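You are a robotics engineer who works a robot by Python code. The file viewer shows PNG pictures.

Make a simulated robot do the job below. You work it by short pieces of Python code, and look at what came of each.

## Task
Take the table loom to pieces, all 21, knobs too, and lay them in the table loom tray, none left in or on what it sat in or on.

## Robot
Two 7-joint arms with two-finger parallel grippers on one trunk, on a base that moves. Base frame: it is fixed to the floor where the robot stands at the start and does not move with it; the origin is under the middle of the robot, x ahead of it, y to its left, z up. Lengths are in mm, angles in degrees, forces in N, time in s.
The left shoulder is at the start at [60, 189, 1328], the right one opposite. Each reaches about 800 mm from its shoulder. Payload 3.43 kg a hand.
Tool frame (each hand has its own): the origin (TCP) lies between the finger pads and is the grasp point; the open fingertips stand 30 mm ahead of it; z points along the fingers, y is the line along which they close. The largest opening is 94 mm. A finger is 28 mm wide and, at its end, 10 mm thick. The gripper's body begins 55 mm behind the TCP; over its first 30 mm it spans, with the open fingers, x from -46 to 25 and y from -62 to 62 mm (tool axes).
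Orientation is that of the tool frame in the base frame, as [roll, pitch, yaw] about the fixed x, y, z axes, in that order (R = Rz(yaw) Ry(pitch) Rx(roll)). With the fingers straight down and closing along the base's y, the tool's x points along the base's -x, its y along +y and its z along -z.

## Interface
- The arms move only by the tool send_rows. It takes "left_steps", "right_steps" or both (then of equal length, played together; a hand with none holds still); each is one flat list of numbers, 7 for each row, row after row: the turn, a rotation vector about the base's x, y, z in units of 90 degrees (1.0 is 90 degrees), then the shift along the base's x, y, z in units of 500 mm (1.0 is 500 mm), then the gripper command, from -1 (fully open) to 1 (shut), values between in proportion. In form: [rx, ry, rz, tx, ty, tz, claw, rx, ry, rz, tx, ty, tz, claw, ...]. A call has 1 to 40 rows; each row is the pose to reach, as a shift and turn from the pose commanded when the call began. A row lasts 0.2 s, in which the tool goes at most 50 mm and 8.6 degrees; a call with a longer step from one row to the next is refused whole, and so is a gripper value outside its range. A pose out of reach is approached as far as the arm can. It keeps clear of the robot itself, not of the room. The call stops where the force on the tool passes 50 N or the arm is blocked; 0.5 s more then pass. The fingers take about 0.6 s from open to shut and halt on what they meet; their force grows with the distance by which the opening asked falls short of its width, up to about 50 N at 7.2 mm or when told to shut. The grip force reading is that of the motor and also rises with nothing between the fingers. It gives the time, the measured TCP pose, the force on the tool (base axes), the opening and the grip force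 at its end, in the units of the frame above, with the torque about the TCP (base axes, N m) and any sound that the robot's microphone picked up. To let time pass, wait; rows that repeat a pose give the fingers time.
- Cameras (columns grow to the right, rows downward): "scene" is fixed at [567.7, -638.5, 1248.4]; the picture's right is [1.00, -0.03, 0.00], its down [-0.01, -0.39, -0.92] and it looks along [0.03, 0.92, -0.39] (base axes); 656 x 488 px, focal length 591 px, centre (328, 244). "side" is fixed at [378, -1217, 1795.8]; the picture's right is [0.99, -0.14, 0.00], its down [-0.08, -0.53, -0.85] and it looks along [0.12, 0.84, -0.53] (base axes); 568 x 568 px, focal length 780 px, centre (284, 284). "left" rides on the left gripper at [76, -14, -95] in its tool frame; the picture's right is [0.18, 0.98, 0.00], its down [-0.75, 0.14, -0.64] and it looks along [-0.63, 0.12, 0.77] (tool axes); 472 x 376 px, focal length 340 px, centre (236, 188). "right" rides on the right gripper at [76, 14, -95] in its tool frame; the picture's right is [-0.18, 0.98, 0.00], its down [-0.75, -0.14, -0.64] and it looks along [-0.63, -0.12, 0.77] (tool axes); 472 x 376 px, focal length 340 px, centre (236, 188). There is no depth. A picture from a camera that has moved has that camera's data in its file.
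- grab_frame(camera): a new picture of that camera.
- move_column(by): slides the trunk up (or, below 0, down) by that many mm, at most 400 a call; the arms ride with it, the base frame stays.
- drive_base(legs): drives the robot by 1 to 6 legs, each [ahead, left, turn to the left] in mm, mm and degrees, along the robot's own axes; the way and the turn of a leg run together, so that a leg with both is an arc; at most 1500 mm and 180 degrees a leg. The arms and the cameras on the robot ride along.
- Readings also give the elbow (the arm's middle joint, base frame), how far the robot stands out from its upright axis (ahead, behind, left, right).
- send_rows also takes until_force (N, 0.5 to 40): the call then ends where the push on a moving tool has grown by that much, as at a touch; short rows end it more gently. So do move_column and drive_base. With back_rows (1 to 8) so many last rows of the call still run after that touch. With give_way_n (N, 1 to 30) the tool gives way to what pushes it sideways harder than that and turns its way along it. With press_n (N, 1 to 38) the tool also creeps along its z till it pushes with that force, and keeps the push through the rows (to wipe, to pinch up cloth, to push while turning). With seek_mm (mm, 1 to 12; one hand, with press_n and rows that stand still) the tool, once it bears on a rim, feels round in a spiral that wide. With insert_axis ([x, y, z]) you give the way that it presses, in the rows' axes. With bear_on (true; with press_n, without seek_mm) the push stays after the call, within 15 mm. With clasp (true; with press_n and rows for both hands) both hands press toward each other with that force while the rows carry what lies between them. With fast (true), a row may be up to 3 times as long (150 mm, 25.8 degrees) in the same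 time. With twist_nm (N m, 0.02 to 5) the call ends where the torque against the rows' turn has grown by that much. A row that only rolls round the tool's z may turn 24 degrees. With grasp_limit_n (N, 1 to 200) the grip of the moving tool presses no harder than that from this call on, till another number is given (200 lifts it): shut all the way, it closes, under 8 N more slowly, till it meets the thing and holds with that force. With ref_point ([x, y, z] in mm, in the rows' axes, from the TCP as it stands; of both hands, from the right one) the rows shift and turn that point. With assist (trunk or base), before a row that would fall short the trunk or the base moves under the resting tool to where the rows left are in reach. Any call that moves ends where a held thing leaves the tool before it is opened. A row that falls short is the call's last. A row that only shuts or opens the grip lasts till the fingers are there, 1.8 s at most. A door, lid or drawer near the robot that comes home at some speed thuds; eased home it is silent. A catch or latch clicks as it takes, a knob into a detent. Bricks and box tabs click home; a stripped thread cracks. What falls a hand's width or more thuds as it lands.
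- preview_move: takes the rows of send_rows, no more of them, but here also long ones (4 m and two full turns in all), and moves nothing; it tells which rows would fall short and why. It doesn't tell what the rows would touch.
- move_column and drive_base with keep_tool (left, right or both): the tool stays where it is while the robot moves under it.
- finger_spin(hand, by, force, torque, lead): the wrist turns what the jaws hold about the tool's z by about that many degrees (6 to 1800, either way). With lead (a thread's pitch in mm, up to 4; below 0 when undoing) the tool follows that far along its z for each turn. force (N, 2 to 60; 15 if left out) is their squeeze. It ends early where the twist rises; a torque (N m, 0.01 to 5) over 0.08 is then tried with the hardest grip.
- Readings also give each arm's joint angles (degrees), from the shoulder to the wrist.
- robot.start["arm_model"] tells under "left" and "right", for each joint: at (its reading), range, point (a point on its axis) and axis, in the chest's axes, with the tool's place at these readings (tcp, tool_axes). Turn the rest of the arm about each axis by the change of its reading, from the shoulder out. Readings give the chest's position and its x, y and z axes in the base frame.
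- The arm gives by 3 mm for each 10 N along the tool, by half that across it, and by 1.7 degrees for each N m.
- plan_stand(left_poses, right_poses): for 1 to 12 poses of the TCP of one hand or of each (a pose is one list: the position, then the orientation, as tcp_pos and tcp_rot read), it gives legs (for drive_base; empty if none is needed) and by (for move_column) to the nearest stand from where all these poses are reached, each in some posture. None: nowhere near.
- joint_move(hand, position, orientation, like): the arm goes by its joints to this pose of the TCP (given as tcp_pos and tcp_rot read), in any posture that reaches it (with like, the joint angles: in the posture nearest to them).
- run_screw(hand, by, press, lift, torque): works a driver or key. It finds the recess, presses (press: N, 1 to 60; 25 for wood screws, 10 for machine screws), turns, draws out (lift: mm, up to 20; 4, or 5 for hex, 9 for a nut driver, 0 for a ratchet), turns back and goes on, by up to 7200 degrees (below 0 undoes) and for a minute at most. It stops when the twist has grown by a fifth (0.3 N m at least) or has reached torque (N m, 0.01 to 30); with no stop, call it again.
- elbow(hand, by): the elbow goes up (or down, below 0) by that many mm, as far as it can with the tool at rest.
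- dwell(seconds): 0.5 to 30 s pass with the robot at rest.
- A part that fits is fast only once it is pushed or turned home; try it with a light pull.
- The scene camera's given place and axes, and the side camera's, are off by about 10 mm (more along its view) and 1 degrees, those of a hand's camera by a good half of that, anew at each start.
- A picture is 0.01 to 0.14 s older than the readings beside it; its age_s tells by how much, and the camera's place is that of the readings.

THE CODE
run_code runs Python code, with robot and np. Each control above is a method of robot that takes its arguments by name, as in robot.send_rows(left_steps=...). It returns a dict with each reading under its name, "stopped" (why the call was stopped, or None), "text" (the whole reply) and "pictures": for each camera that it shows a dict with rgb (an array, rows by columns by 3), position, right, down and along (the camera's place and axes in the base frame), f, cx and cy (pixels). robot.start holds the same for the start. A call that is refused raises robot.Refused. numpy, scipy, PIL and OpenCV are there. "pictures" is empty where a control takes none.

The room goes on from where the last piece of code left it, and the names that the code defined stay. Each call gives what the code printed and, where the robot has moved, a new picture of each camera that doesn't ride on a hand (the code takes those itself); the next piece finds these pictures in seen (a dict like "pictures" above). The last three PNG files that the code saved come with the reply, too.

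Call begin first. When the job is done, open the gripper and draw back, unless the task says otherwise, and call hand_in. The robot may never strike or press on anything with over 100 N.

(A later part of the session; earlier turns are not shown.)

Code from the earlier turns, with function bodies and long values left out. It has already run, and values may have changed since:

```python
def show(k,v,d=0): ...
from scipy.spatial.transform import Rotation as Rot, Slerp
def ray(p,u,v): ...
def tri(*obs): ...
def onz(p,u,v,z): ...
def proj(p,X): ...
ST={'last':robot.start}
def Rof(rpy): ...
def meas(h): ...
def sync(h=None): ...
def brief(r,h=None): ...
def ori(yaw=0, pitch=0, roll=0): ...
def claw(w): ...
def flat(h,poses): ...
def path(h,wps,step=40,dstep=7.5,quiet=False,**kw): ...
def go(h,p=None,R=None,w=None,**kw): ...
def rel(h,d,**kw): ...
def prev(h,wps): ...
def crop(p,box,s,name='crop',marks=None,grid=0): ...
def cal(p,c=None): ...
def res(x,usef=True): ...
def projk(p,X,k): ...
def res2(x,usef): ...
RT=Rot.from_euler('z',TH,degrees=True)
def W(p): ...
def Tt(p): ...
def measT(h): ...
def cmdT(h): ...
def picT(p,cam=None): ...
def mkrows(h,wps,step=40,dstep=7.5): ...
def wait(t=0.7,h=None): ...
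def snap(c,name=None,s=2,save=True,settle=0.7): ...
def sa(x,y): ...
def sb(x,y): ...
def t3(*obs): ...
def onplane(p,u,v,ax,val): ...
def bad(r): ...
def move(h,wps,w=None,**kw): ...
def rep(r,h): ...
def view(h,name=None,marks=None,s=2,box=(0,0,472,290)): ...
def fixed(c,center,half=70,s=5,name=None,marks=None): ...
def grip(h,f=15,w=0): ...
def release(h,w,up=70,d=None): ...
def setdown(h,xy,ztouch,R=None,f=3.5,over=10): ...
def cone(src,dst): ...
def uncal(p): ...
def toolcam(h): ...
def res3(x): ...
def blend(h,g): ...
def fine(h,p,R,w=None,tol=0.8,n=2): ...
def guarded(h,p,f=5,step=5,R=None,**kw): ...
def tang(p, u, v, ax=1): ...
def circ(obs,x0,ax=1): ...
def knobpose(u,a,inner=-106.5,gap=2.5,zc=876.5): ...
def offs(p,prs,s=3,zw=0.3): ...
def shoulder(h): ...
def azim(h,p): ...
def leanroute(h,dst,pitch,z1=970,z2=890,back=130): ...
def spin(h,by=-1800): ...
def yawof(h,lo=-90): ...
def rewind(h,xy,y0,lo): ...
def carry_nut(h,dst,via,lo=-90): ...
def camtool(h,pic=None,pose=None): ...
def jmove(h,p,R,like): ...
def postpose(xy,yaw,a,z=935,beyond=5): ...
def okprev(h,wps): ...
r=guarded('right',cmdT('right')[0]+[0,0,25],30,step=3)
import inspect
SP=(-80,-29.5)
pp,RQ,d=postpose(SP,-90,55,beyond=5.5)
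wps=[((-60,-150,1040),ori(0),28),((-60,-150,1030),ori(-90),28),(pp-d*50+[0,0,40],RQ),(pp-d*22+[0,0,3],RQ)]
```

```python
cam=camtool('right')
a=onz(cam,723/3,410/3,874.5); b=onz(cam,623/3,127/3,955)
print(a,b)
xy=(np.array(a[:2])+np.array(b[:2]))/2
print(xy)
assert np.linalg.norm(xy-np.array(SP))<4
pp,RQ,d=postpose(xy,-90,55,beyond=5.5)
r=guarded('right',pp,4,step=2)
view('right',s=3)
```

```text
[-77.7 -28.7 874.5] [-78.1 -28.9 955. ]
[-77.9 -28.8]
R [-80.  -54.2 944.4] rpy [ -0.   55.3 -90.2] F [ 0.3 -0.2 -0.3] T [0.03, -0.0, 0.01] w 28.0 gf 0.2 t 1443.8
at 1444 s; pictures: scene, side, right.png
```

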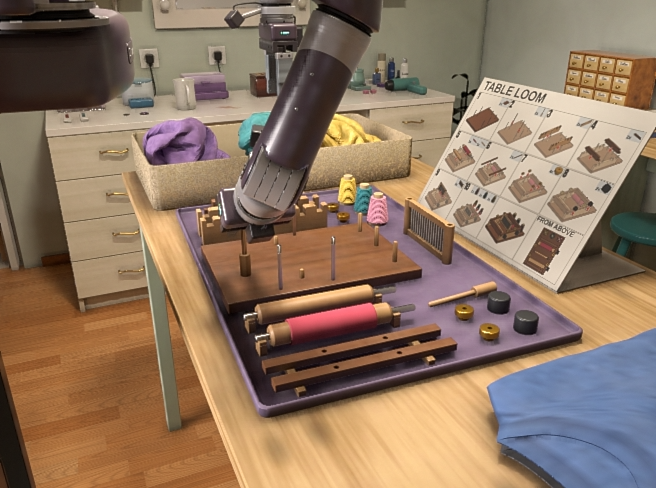

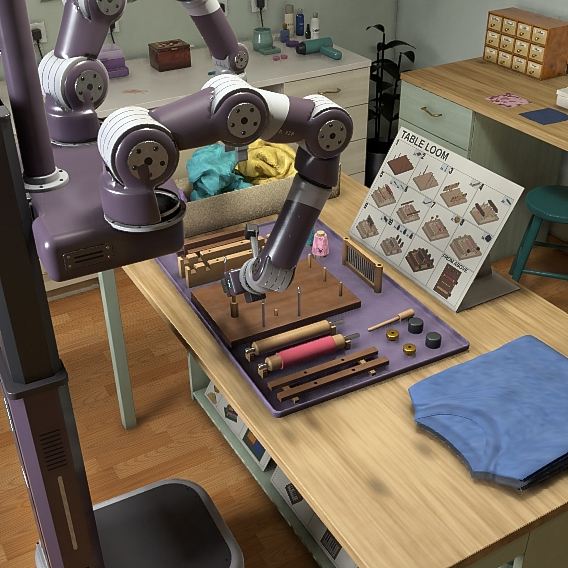

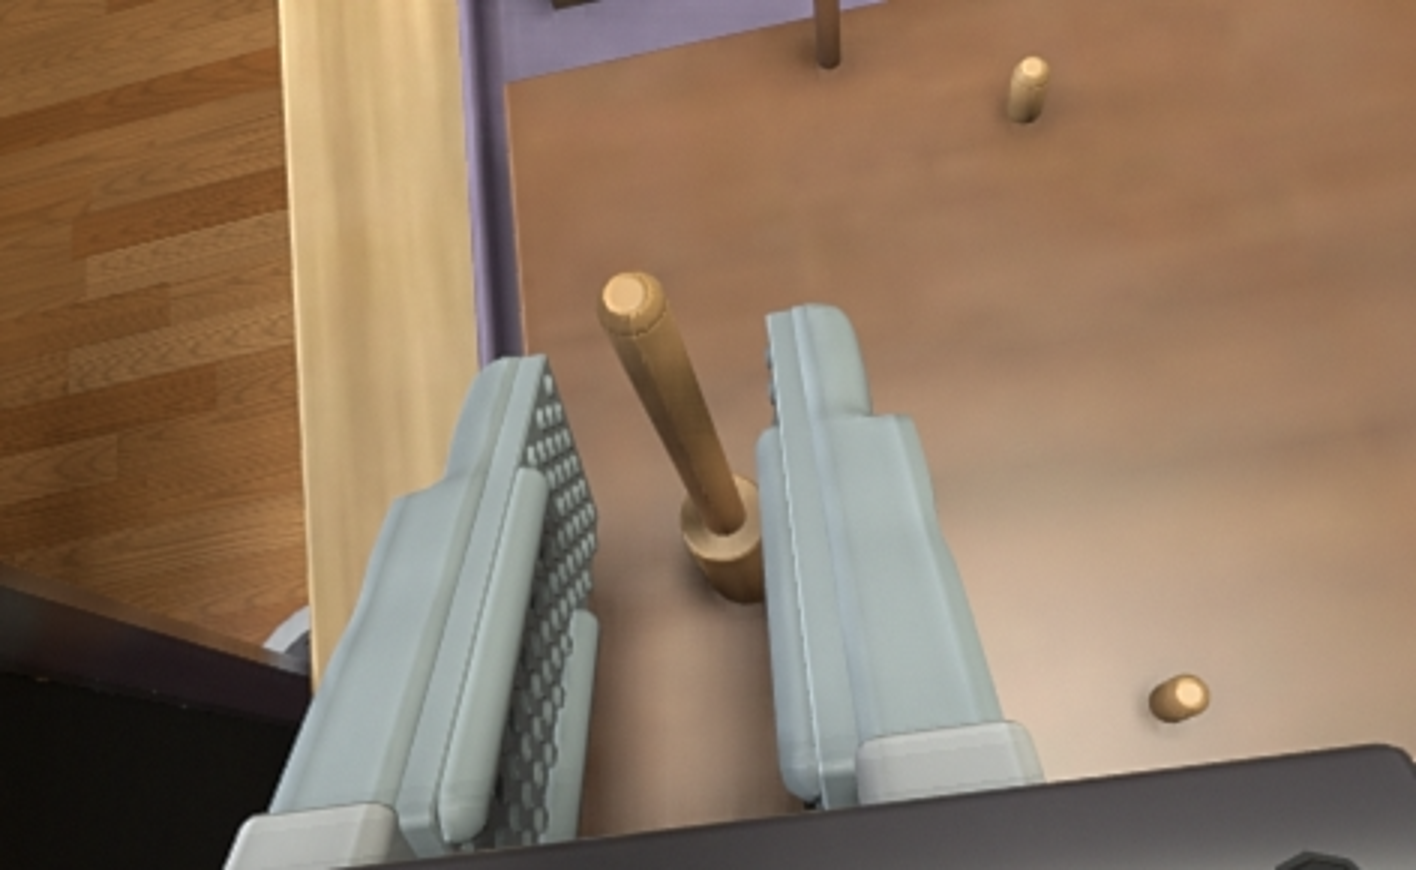

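```python
print(pp, cmdT('right')[0])
fine('right',pp,RQ,n=3)
view('right',s=3,name='pre')
w=grip('right',20)
print(w)
view('right',s=3,name='gripped')
```

```text
[-77.9 -55.9 942.7] [-77.9 -55.9 942.7]
R [-78.6 -57.3 944.9] rpy [  0.2  54.9 -89.9] F [0.5 0.5 0.7] T [0.03, 0.01, 0.02] w 28.0 gf 0.0 t 1448.0  
R [-78.5 -56.7 942.4] rpy [  0.3  54.9 -89.7] F [ 0.9  0.  -0.1] T [-0.03, 0.01, -0.01] w 6.7 gf 32.5 t 1450.7  
6.7
at 1451 s; pictures: scene, side, pre.png, gripped.png
```

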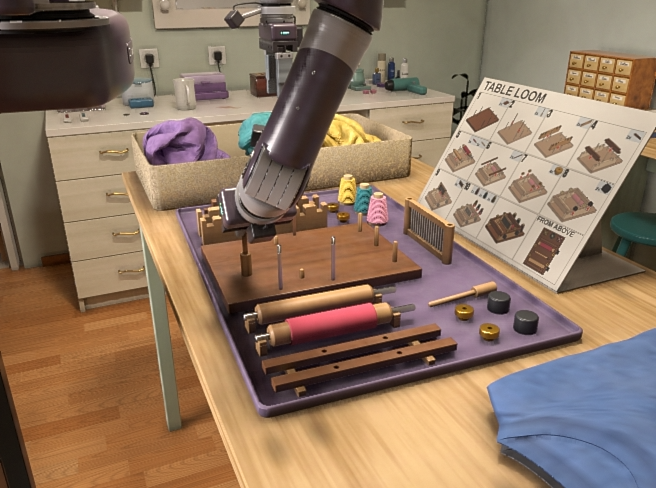

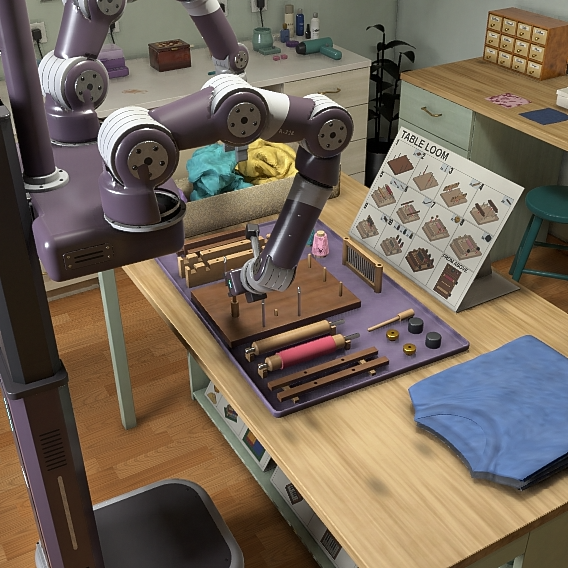

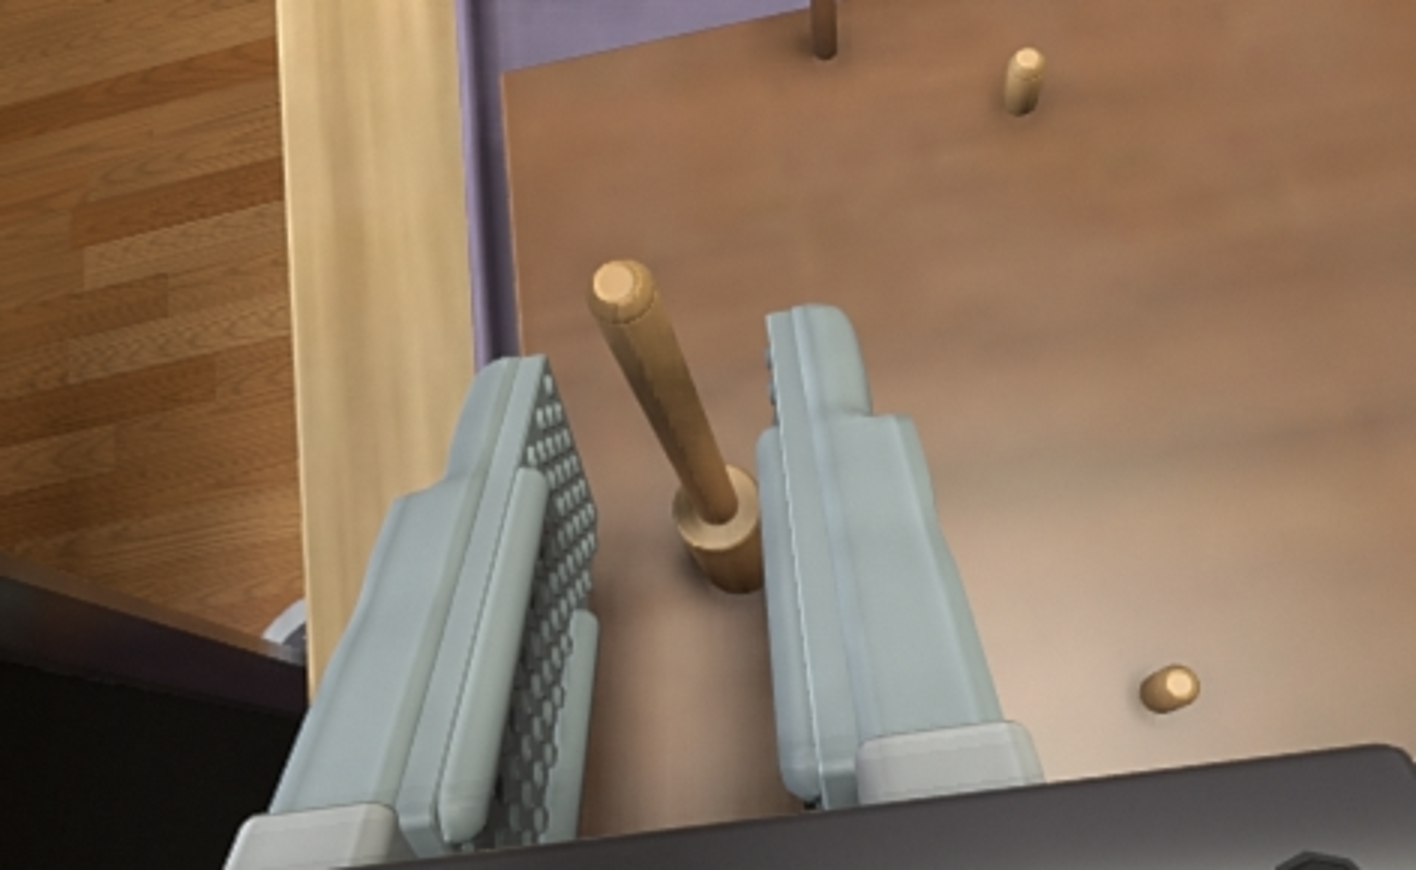

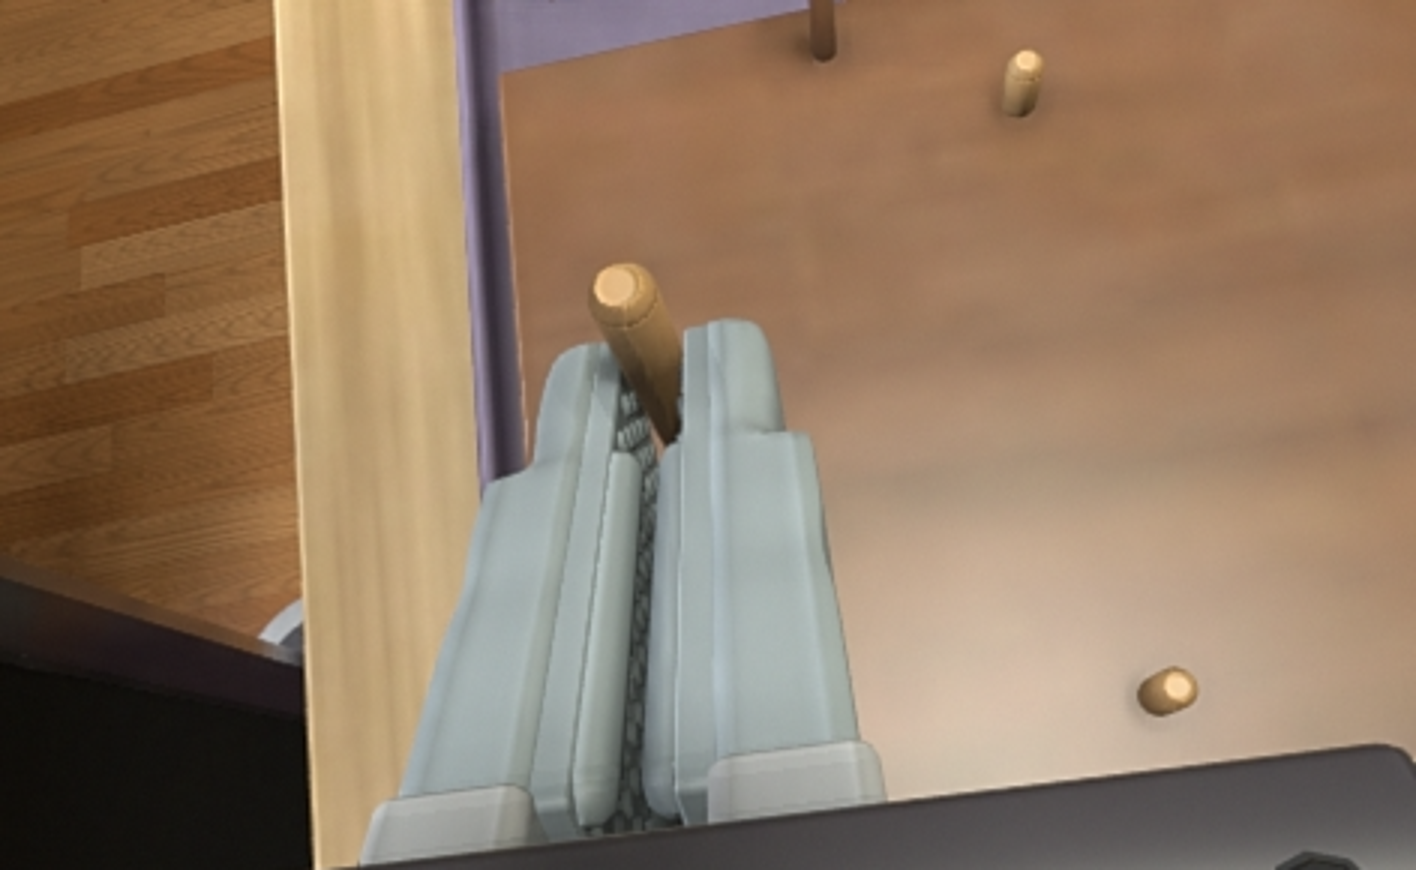

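```python
p0=np.array(cmdT('right')[0])
r=guarded('right',p0+[0,0,20],5,step=3)
print(bad(r))
wp=[(p0+[0,0,105],RQ)]
if okprev('right',wp):
    move('right',wp,step=15)
wp2=[((-55,-130,1050),ori(-88,-25)),((-65,-160,1045),ori(-80)),((-60,-170,1050),ori(0))]
lr=leanroute('right',(172,-150),35,z1=1080,z2=900,back=100); RP=lr[-1][1]
for x in lr: print(np.round(x[0],1), np.round(x[1].as_euler('xyz',degrees=True),1))
print(okprev('right',wp2))
view('right',s=2)
fixed('side',(-80,-30,980),half=90,s=4)
```

```text
R [-77.6 -56.4 963. ] rpy [  0.3  54.9 -89.6] F [0.7 0.4 1. ] T [0.01, 0.02, 0.02] w 6.7 gf 32.7 t 1452.9  
False
every row is in reach
[  72.8 -162.9 1080. ] [ 180.     0.  -172.6]
[ 142.2 -153.9 1060. ] [ 180.    35.  -172.6]
[ 172 -150  900] [ 180.    35.  -172.6]
every row is in reach
True
at 1455 s; pictures: scene, side, right.png, side.png
```

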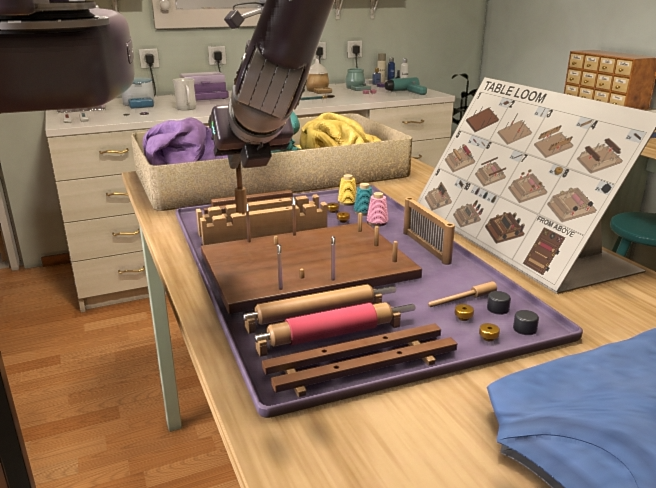

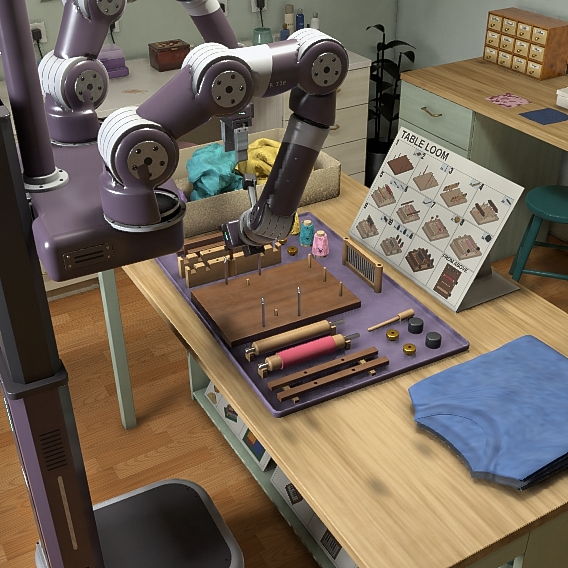

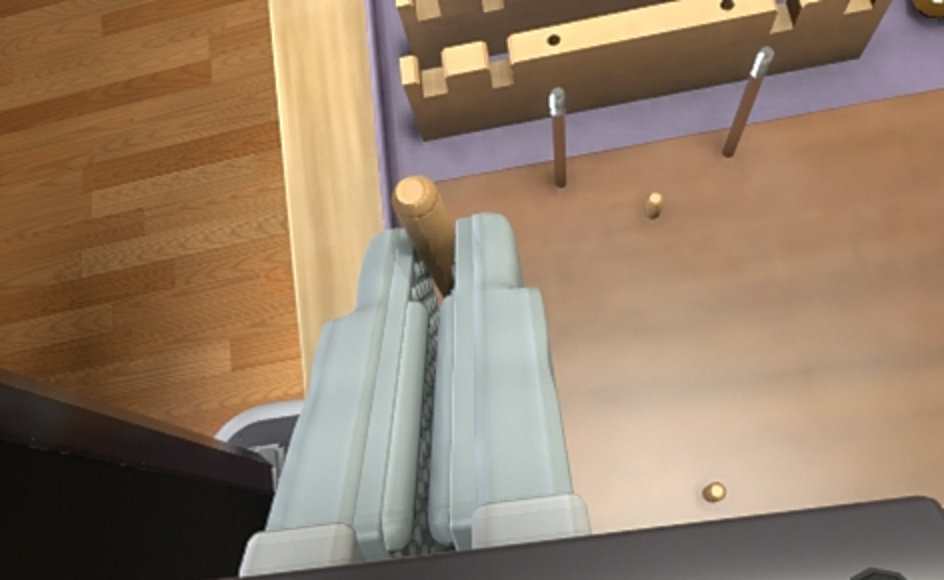

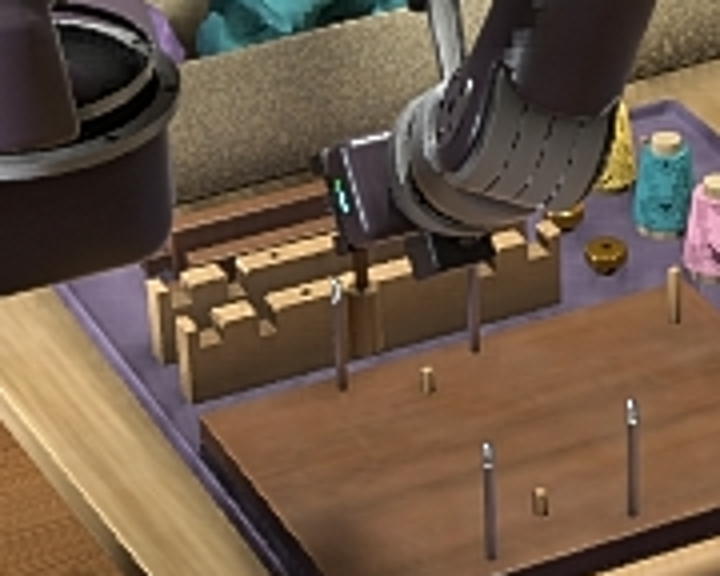

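```python
move('right',wp2,step=20)
print(ST['last'].get('stopped'))
if okprev('right',lr):
    move('right',[lr[0]],step=20)
    if okprev('right',lr[1:]):
        move('right',lr[1:],step=15)
view('right',s=2)
fixed('scene',(200,-150,850),half=110,s=4)
fixed('side',(200,-150,850),half=90,s=5)
```

```text
None
every row is in reach
every row is in reach
at 1467 s; pictures: scene, side, right.png, scene.png, side.png
```

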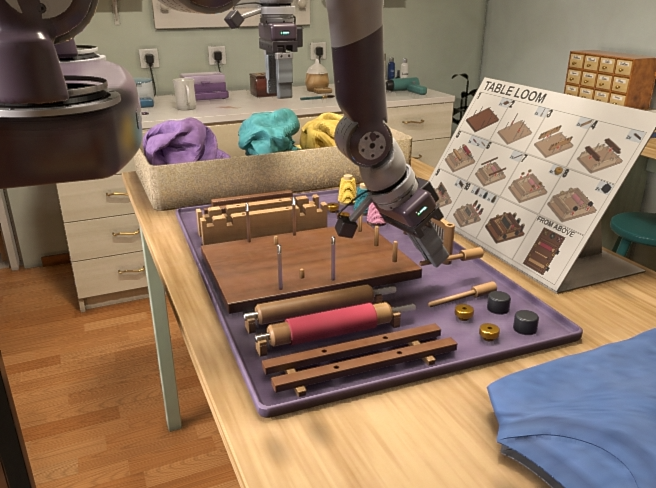

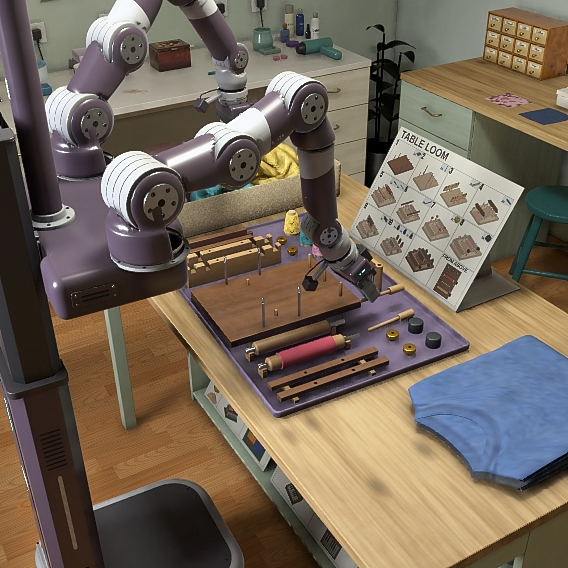

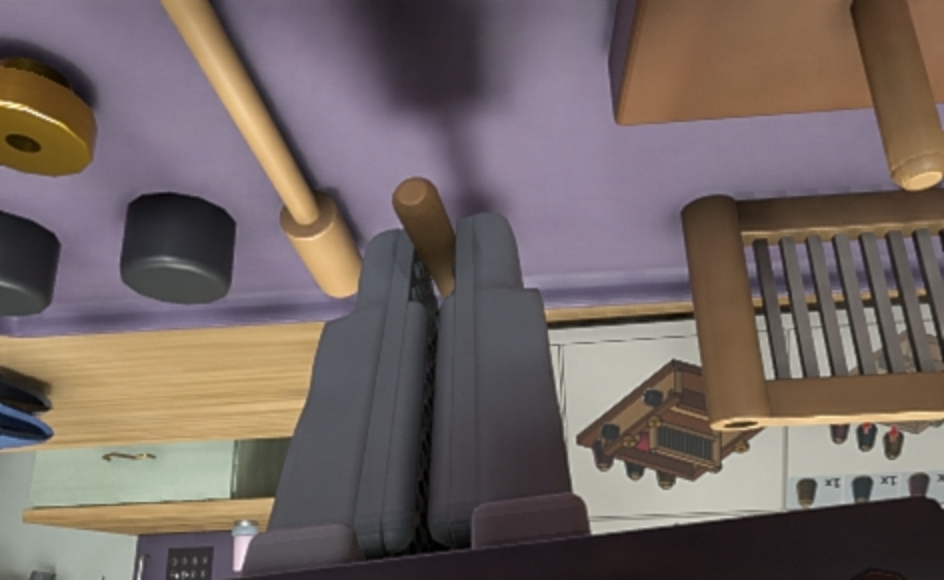

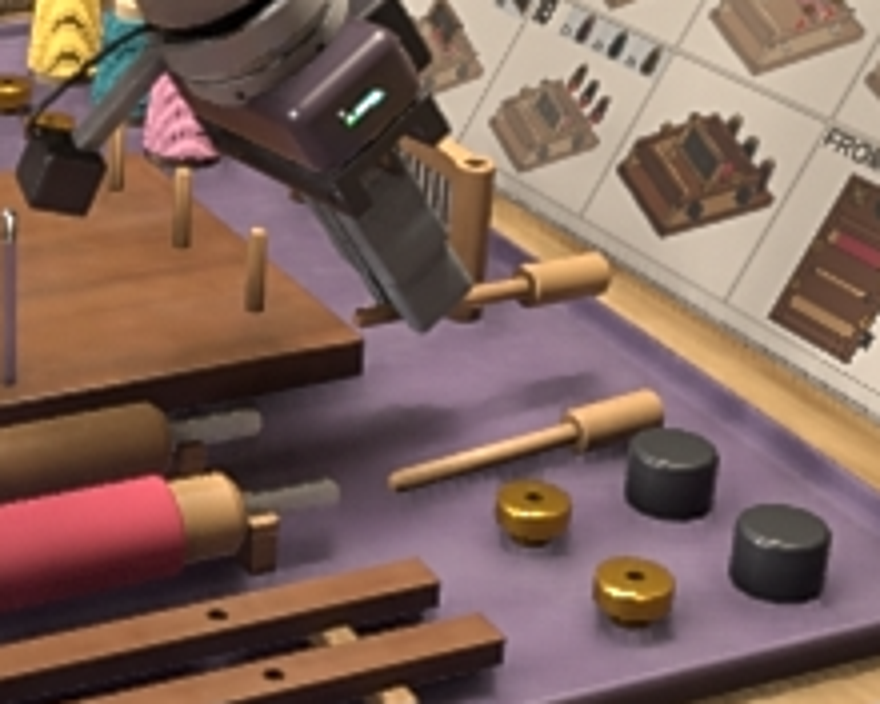

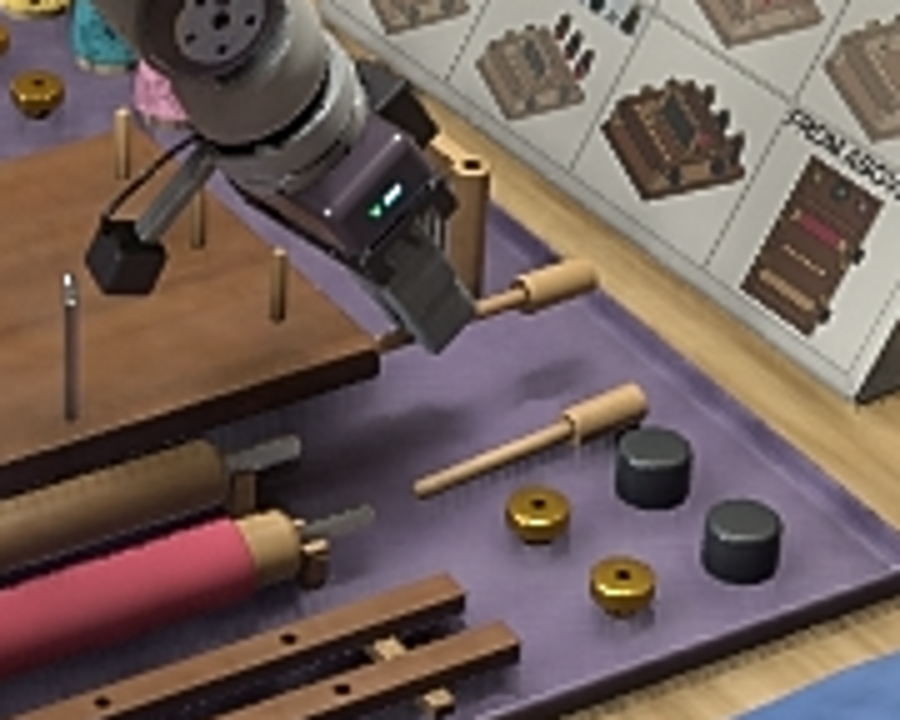

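```python
r=guarded('right',(172,-150,882),3,step=3)
print(bad(r))
fine('right',(172,-150,876),RP)
view('right',s=2)
fixed('scene',(140,-150,860),half=110,s=4)
fixed('side',(140,-150,860),half=90,s=5)
```

```text
R [ 180.6 -144.8  900. ] rpy [ -5.3 -32.8   7.7] F [-0.8  0.3 -0.7] T [0.02, 0.0, 0.01] w 6.7 gf 32.8 t 1467.8  right hand out of reach, approached as far as the arm can: row 2 (row 2: joint 3, 5 at its end (1 is at the shoulder); short by 5.0 mm and 3.0 degrees)
True
far from aim 20.85502287569066
far from aim 20.85502287569066
R [ 177.1 -142.8  894.9] rpy [ -4.2 -33.5   5.8] F [-0.6  0.   0.6] T [0.02, 0.07, -0.01] w 6.7 gf 32.4 t 1473.2  right hand out of reach, approached as far as the arm can: row 1 (row 1: joint 3, 5 at its end (1 is at the shoulder); short by 21.0 mm and 6.0 degrees)
Traceback (most recent call last):
  File "code113", line 3, in <module>
    fine('right',(172,-150,876),RP)
    ~~~~^^^^^^^^^^^^^^^^^^^^^^^^^^^
  File "code30", line 9, in fine
    if bad(r): rep(r,h);raise RuntimeError('fine failed')
                        ^^^^^^^^^^^^^^^^^^^^^^^^^^^^^^^^^
RuntimeError: fine failed
at 1473 s; pictures: scene, side
```

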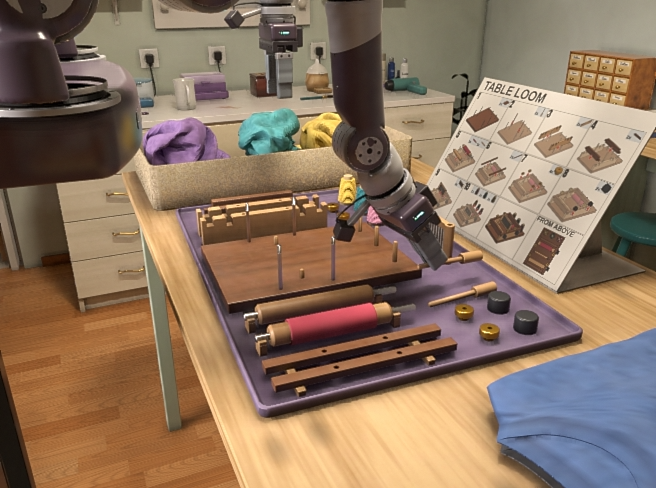

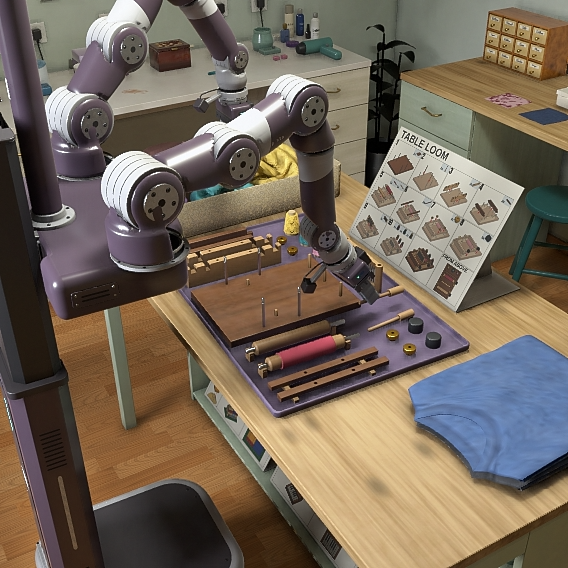

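```python
print(ST['last']['text'])
am=robot.start['arm_model']['right']
print({k:(v if not isinstance(v,(list,dict)) else '...') for k,v in am.items()} if isinstance(am,dict) else type(am))
try:
    for j in am['joints']: print(j['at'],j['range'])
except Exception as e:
    print(e, am)
print(cmdT('right')[0], measT('right')[0])
```

```text
time_s: 1473.2
left_tcp_pos: [510.1, 514.6, 1090.4]
left_tcp_rot: [-179.8, 0.0, -160.8]
left_contact_force: [-0.3, -0.1, -0.8]
left_torque: [-0.01, -0.03, 0.01]
left_gripper_width: 59.8
left_grasp_force: 0.0
left_joint angles: [18.0, 42.3, -12.3, 115.6, 0.3, 34.1, -18.3]
left_elbow: [365.0, 403.0, 1501.4]
right_tcp_pos: [744.9, 137.6, 894.9]
right_tcp_rot: [-175.8, 33.5, -155.1]
right_contact_force: [-0.6, -0.2, 0.6]
right_torque: [0.0, 0.07, -0.01]
right_gripper_width: 6.7
right_grasp_force: 32.4
right_joint angles: [-11.1, 83.7, -24.5, 116.1, -164.9, 29.4, 171.4]
right_elbow: [584.9, 72.0, 1333.9]
right hand out of reach, approached as far as the arm can: row 1 (row 1: joint 3, 5 at its end (1 is at the shoulder); short by 21.0 mm and 6.0 degrees)
right joints allow a turn about the tool's z of: [20.0, -330.0]
trunk travel left (down, up): [-836.0, 154.0]
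robot x, y, heading: [197.7, 76.2, 19.5]
stands out: [567.0, 260.0, 360.0, 266.0]
chest position: [199.4, 76.7, 1263.8]
chest axes: [[0.9445, 0.3284, -0.0022], [-0.3284, 0.9445, -0.0007], [0.0019, 0.0013, 1.0]]
{'at': '...', 'range': '...', 'point': '...', 'axis': '...', 'slides': '...', 'tcp': '...', 'tool_axes': '...'}
'joints' {'at': [-29.18, 17.16, 20.37, 114.33, -0.02, 28.11, 29.19], 'range': [[-129.0, 129.0], [-18.0, 155.0], [-26.0, 95.0], [2.0, 147.0], [-164.0, 164.0], [-115.0, 55.0], [-172.0, 172.0]], 'point': [[58.3, -190.1, -99.7], [58.2, -190.2, 0.3], [98.9, -167.6, 152.1], [207.2, -107.1, 257.0], [269.6, -72.2, 197.2], [345.6, -29.8, 35.1], [345.7, -29.7, -34.9]], 'axis': [[0.0014, 0.0011, -1.0], [-0.4875, 0.8731, 0.0003], [-0.4875, 0.8731, 0.0003], [-0.4875, 0.8731, 0.0003], [0.413, 0.2308, -0.881], [-0.4878, 0.873, 0.0001], [0.0018, 0.0011, -1.0]], 'slides': [False, False, False, False, False, False, False], 'tcp': [345.9, -29.5, -169.9], 'tool_axes': [[-1.0, 0.0, -0.0018], [0.0, 1.0, 0.0011], [0.0018, 0.0011, -1.0]]}
[ 177.1 -142.8  894.9] [ 177.1 -142.8  894.9]
at 1473 s; pictures: none, as the robot has not moved
```

```python
for z in (915,925,940,960):
    print(z, okprev('right',[((172,-150,z),RP)]))
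wp=[((172,-150,940),RP)]
if okprev('right',wp):
    move('right',wp,step=8)
    fine('right',(172,-150,940),RP)
print(ST['last']['text'])
view('right',s=2)
```

```text
right hand would fall short: row 1 (row 1: joint 3, 5 at its end (1 is at the shoulder); short by 20.0 mm and 5.0 degrees; another posture of the arm reaches the last pose; with assist the robot looks
915 False
right hand would fall short: row 1 (row 1: joint 3, 5 at its end (1 is at the shoulder); short by 28.0 mm and 5.0 degrees; another posture of the arm reaches the last pose; with assist the robot looks
925 False
right hand would fall short: row 1 (row 1: joint 3, 5 at its end (1 is at the shoulder); short by 41.0 mm and 5.0 degrees; another posture of the arm reaches the last pose; with assist the robot looks
940 False
right hand would fall short: row 1, 2 (row 1: joint 3, 5 at its end (1 is at the shoulder); short by 23.0 mm and 3.0 degrees; another posture of the arm reaches the last pose; with assist the robot lo
960 False
right hand would fall short: row 1 (row 1: joint 3, 5 at its end (1 is at the shoulder); short by 41.0 mm and 5.0 degrees; another posture of the arm reaches the last pose; with assist the robot looks
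time_s: 1473.2
left_tcp_pos: [510.1, 514.6, 1090.4]
left_tcp_rot: [-179.8, 0.0, -160.8]
left_contact_force: [-0.3, -0.1, -0.8]
left_torque: [-0.01, -0.03, 0.01]
left_gripper_width: 59.8
left_grasp_force: 0.0
left_joint angles: [18.0, 42.3, -12.3, 115.6, 0.3, 34.1, -18.3]
left_elbow: [365.0, 403.0, 1501.4]
right_tcp_pos: [744.9, 137.6, 894.9]
right_tcp_rot: [-175.8, 33.5, -155.1]
right_contact_force: [-0.6, -0.2, 0.6]
right_torque: [0.0, 0.07, -0.01]
right_gripper_width: 6.7
right_grasp_force: 32.4
right_joint angles: [-11.1, 83.7, -24.5, 116.1, -164.9, 29.4, 171.4]
right_elbow: [584.9, 72.0, 1333.9]
right hand out of reach, approached as far as the arm can: row 1 (row 1: joint 3, 5 at its end (1 is at the shoulder); short by 21.0 mm and 6.0 degrees)
right joints allow a turn about the tool's z of: [20.0, -330.0]
trunk travel left (down, up): [-836.0, 154.0]
robot x, y, heading: [197.7, 76.2, 19.5]
stands out: [567.0, 260.0, 360.0, 266.0]
chest position: [199.4, 76.7, 1263.8]
chest axes: [[0.9445, 0.3284, -0.0022], [-0.3284, 0.9445, -0.0007], [0.0019, 0.0013, 1.0]]
at 1474 s; pictures: scene, side, right.png
```

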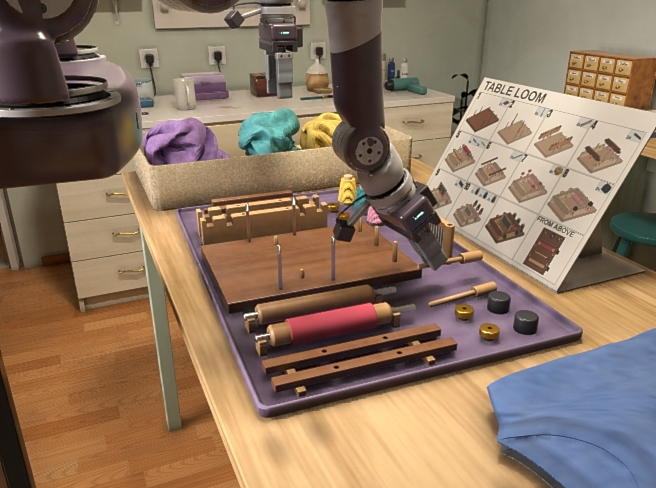

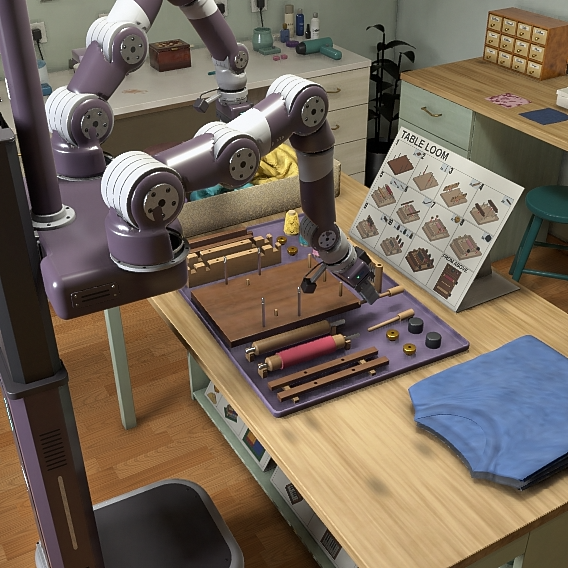

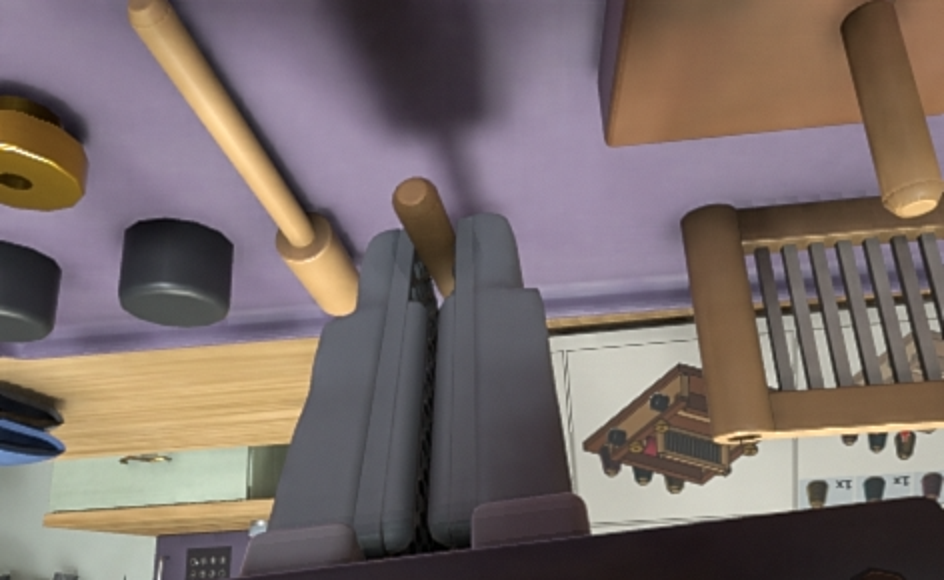

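```python
r=robot.move_column(by=145)
ST['last']=r
print(r['text'])
print(cmdT('right')[0], measT('right')[0])
print([k for k in ST.keys()])
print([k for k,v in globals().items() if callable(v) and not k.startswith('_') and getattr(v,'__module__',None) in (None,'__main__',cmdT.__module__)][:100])
```

```text
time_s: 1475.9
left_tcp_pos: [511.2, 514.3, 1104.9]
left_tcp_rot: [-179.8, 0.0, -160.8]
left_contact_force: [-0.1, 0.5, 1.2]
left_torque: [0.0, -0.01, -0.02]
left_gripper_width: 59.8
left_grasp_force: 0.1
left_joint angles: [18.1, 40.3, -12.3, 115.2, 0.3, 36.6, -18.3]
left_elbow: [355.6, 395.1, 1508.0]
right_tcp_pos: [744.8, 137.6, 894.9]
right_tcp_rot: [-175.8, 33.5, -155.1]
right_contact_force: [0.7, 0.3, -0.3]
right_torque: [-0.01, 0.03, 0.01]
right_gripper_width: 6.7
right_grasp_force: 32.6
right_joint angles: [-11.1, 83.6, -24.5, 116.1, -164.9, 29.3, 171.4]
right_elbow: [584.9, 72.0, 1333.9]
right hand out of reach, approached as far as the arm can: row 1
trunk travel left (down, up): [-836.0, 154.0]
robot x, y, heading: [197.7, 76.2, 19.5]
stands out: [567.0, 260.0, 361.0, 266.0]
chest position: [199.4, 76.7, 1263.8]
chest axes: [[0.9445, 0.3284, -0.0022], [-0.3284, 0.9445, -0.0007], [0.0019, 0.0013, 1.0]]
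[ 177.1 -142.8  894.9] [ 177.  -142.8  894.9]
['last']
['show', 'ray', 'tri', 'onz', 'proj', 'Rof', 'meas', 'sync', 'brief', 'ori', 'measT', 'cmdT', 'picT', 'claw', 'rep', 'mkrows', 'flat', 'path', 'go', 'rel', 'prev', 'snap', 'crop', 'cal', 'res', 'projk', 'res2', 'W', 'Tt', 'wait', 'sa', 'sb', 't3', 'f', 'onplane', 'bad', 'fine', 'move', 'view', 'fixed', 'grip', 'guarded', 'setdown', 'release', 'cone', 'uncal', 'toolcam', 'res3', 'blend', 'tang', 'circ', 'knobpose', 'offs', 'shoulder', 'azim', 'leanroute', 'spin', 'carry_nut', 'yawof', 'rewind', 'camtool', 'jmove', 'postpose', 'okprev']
at 1476 s; pictures: scene, side
```

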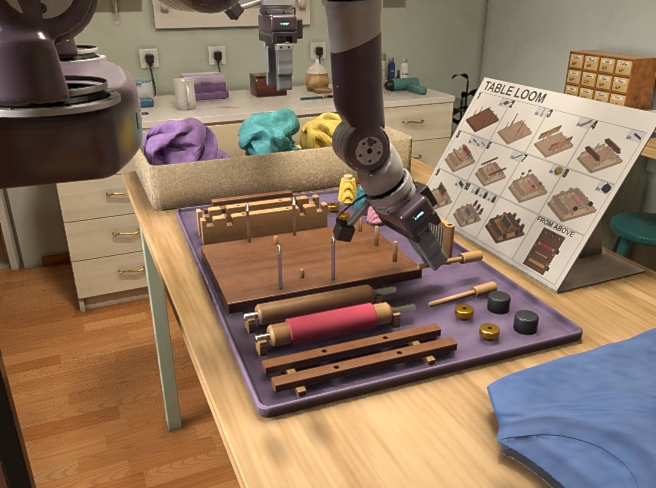

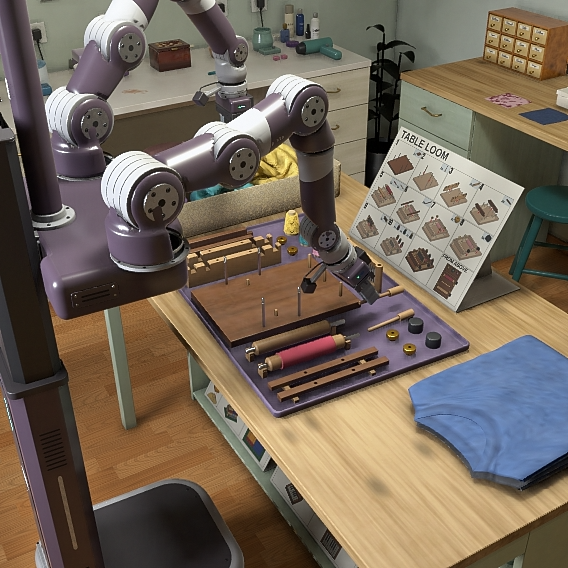

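```python
from scipy.optimize import least_squares
AM=robot.start['arm_model']['right']
def fkq(q,last=None):
    last=last or ST['last']
    p=np.array(AM['tcp'],float); R=Rot.from_matrix(np.array(AM['tool_axes']).T)
    for i in range(6,-1,-1):
        Ri=Rot.from_rotvec(np.array(AM['axis'][i])*np.radians(q[i]-AM['at'][i])); c=np.array(AM['point'][i])
        p=Ri.apply(p-c)+c; R=Ri*R
    C=Rot.from_matrix(np.array(last['chest axes']).T); c=np.array(last['chest position'])
    return Tt(C.apply(p)+c), RT.inv()*C*R
q0=np.array(ST['last']['right_joint angles'])
p,R=fkq(q0); pm,Rm=measT('right')
print(p,pm,np.degrees((R*Rm.inv()).as_rotvec()))
dp=pm-p
def solve(pt,fix,qi):
    free=[i for i in range(7) if i not in fix]
    def rs(x):
        q=np.array(qi,float); q[free]=x
        for k,v in fix.items(): q[k]=v
        return fkq(q)[0]+dp-np.array(pt)
    s=least_squares(rs,np.array(qi)[free]); q=np.array(qi,float); q[free]=s.x
    for k,v in fix.items(): q[k]=v
    return q
q=q0.copy(); WP=[]
for k,(z,j3,j5,j7) in enumerate([(905,-23,-161,168),(925,-22,-157,163),(950,-20,-153,160),(1000,-18,-150,157),(1050,-16,-150,157)]):
    q=solve((175,-146,z),{2:j3,4:j5,5:q0[5],6:j7},q)
    p,R=fkq(q); print(np.round(q,1),np.round(p+dp,1),np.round(R.apply([0,0,1]),2),np.round(R.apply([0,1,0]),2))
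    WP.append((p+dp,R))
print(okprev('right',WP))
```

```text
[ 176.3 -144.4  896.4] [ 177.  -142.8  894.9] [-0.  -0.2 -0.2]
[ -11.6   81.   -23.   117.  -161.    29.3  168. ] [ 175. -146.  905.] [ 0.6 -0.1 -0.8] [-0.1  1.  -0.1]
[ -12.3   77.3  -22.   118.9 -157.    29.3  163. ] [ 175. -146.  925.] [ 0.6 -0.1 -0.8] [-0.1  1.  -0.1]
[ -13.1   72.2  -20.   120.7 -153.    29.3  160. ] [ 175. -146.  950.] [ 0.6 -0.1 -0.8] [-0.1  1.  -0.1]
[ -13.7   63.1  -18.   124.9 -150.    29.3  157. ] [ 175. -146. 1000.] [ 0.6 -0.1 -0.8] [-0.   1.  -0.2]
[ -13.7   54.1  -16.   128.6 -150.    29.3  157. ] [ 175. -146. 1050.] [ 0.7 -0.1 -0.8] [-0.   1.  -0.1]
every row is in reach
True
at 1476 s; pictures: scene, side
```

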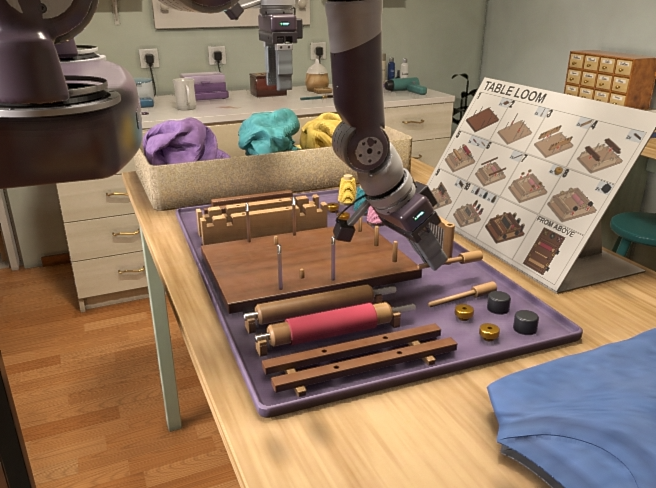

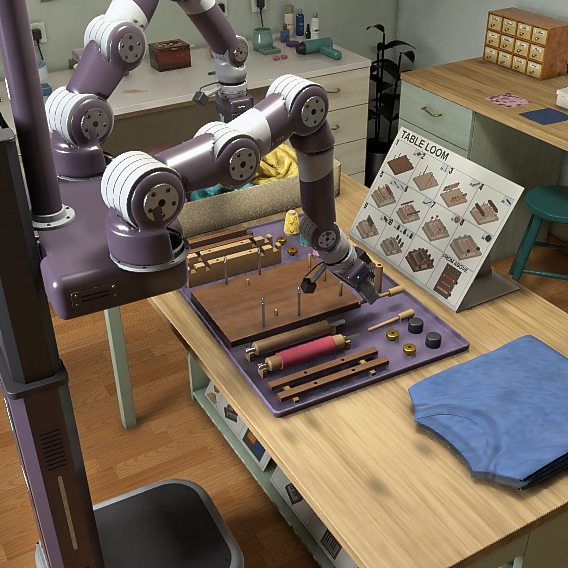

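```python
move('right',WP,step=10)
wait(0.5)
rep(ST['last'],'right'); print(ST['last']['right_joint angles'], ST['last']['chest position'])
```

```text
R [ 176.4 -145.5 1049.6] rpy [-11.  -40.    8.8] F [ 0.   0.9 -0.8] T [-0.03, 0.0, -0.04] w 6.7 gf 32.2 t 1480.5  
[-13.6, 58.6, -24.9, 132.5, -149.8, 29.0, 156.8] [199.1, 76.6, 1263.8]
at 1480 s; pictures: scene, side
```

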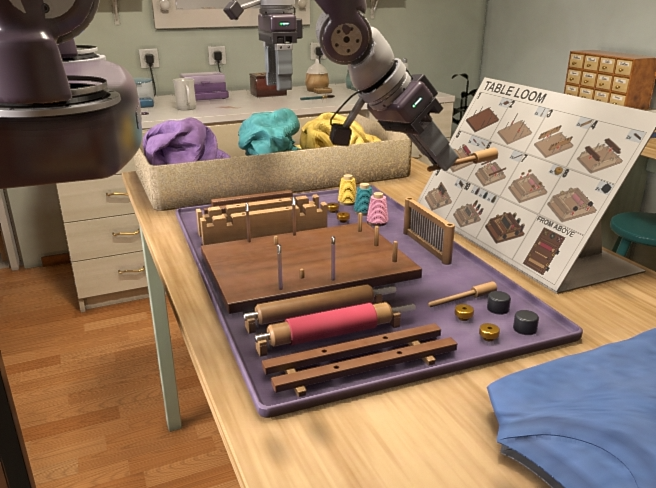

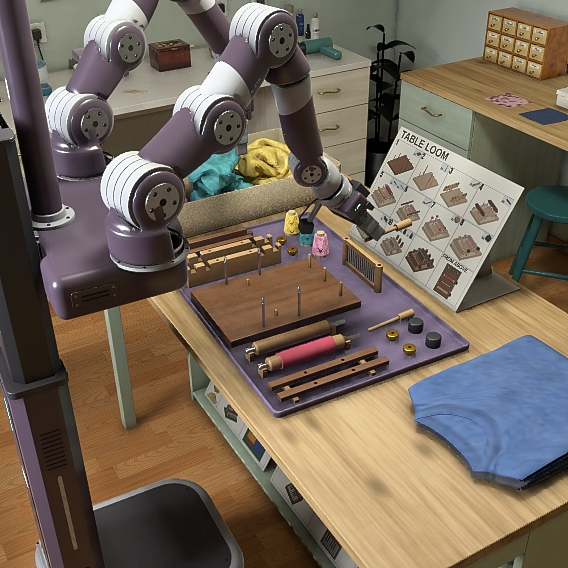

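```python
q0=np.array(ST['last']['right_joint angles'])
PT=np.array((140,-154,1085.))
def rs(x):
    q=np.array([x[0],x[1],-12,x[2],x[3],x[4],x[5]]); p,R=fkq(q)
    return np.r_[p+dp-PT,200*(R*RP.inv()).as_rotvec()]
s=least_squares(rs,[-10,50,130,0,-25,0]); x=s.x; q1=np.array([x[0],x[1],-12,x[2],x[3],x[4],x[5]]); print(np.round(q1,1),s.cost)
# post foot in the tool frame
Rg=RQ; foot=Rg.inv().apply(np.array([xy[0],xy[1],840])-pp); print(foot)
lo=1e9
for t in np.linspace(0,1,9):
    p,R=fkq(q0+(q1-q0)*t); f_=p+R.apply(foot); lo=min(lo,f_[2]); print(round(t,2),np.round(p),np.round(f_))
if lo>940 and s.cost<1:
    jmove('right',PT,RP,[float(v) for v in q1])
view('right',s=2)
```

```text
[ -7.2  41.6 -12.  133.6  -0.2 -18.2   0.1] 1.9894708776422007e-23
[-68.6  -0.   81.1]
0.0 [ 175. -148. 1051.] [ 280. -147. 1035.]
0.12 [ 148. -172. 1042.] [ 249. -178. 1010.]
0.25 [ 119. -179. 1034.] [ 214. -187.  988.]
0.38 [  97. -174. 1031.] [ 186. -177.  974.]
0.5 [  85. -160. 1033.] [ 172. -155.  971.]
0.62 [  87. -144. 1040.] [ 174. -132.  981.]
0.75 [  99. -135. 1052.] [ 191. -118. 1001.]
0.88 [ 119. -138. 1068.] [ 216. -120. 1029.]
1.0 [ 139. -156. 1087.] [ 241. -142. 1059.]
Traceback (most recent call last):
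  File "code120", line 13, in <module>
    jmove('right',PT,RP,[float(v) for v in q1])
    ~~~~~^^^^^^^^^^^^^^^^^^^^^^^^^^^^^^^^^^^^^^
  File "code64", line 4, in jmove
    r=robot.joint_move(hand=h,position=[float(x) for x in W(p)],orientation=[float(x) for x in (RT*R).as_euler('xyz',degrees=True)],like=like);ST['last']=r;wait(0.5);sync(h);rep(r,h);print(r[h+'_joint angles']);return r
Refused: it found no way there; nothing moved
at 1480 s; pictures: scene, side
```

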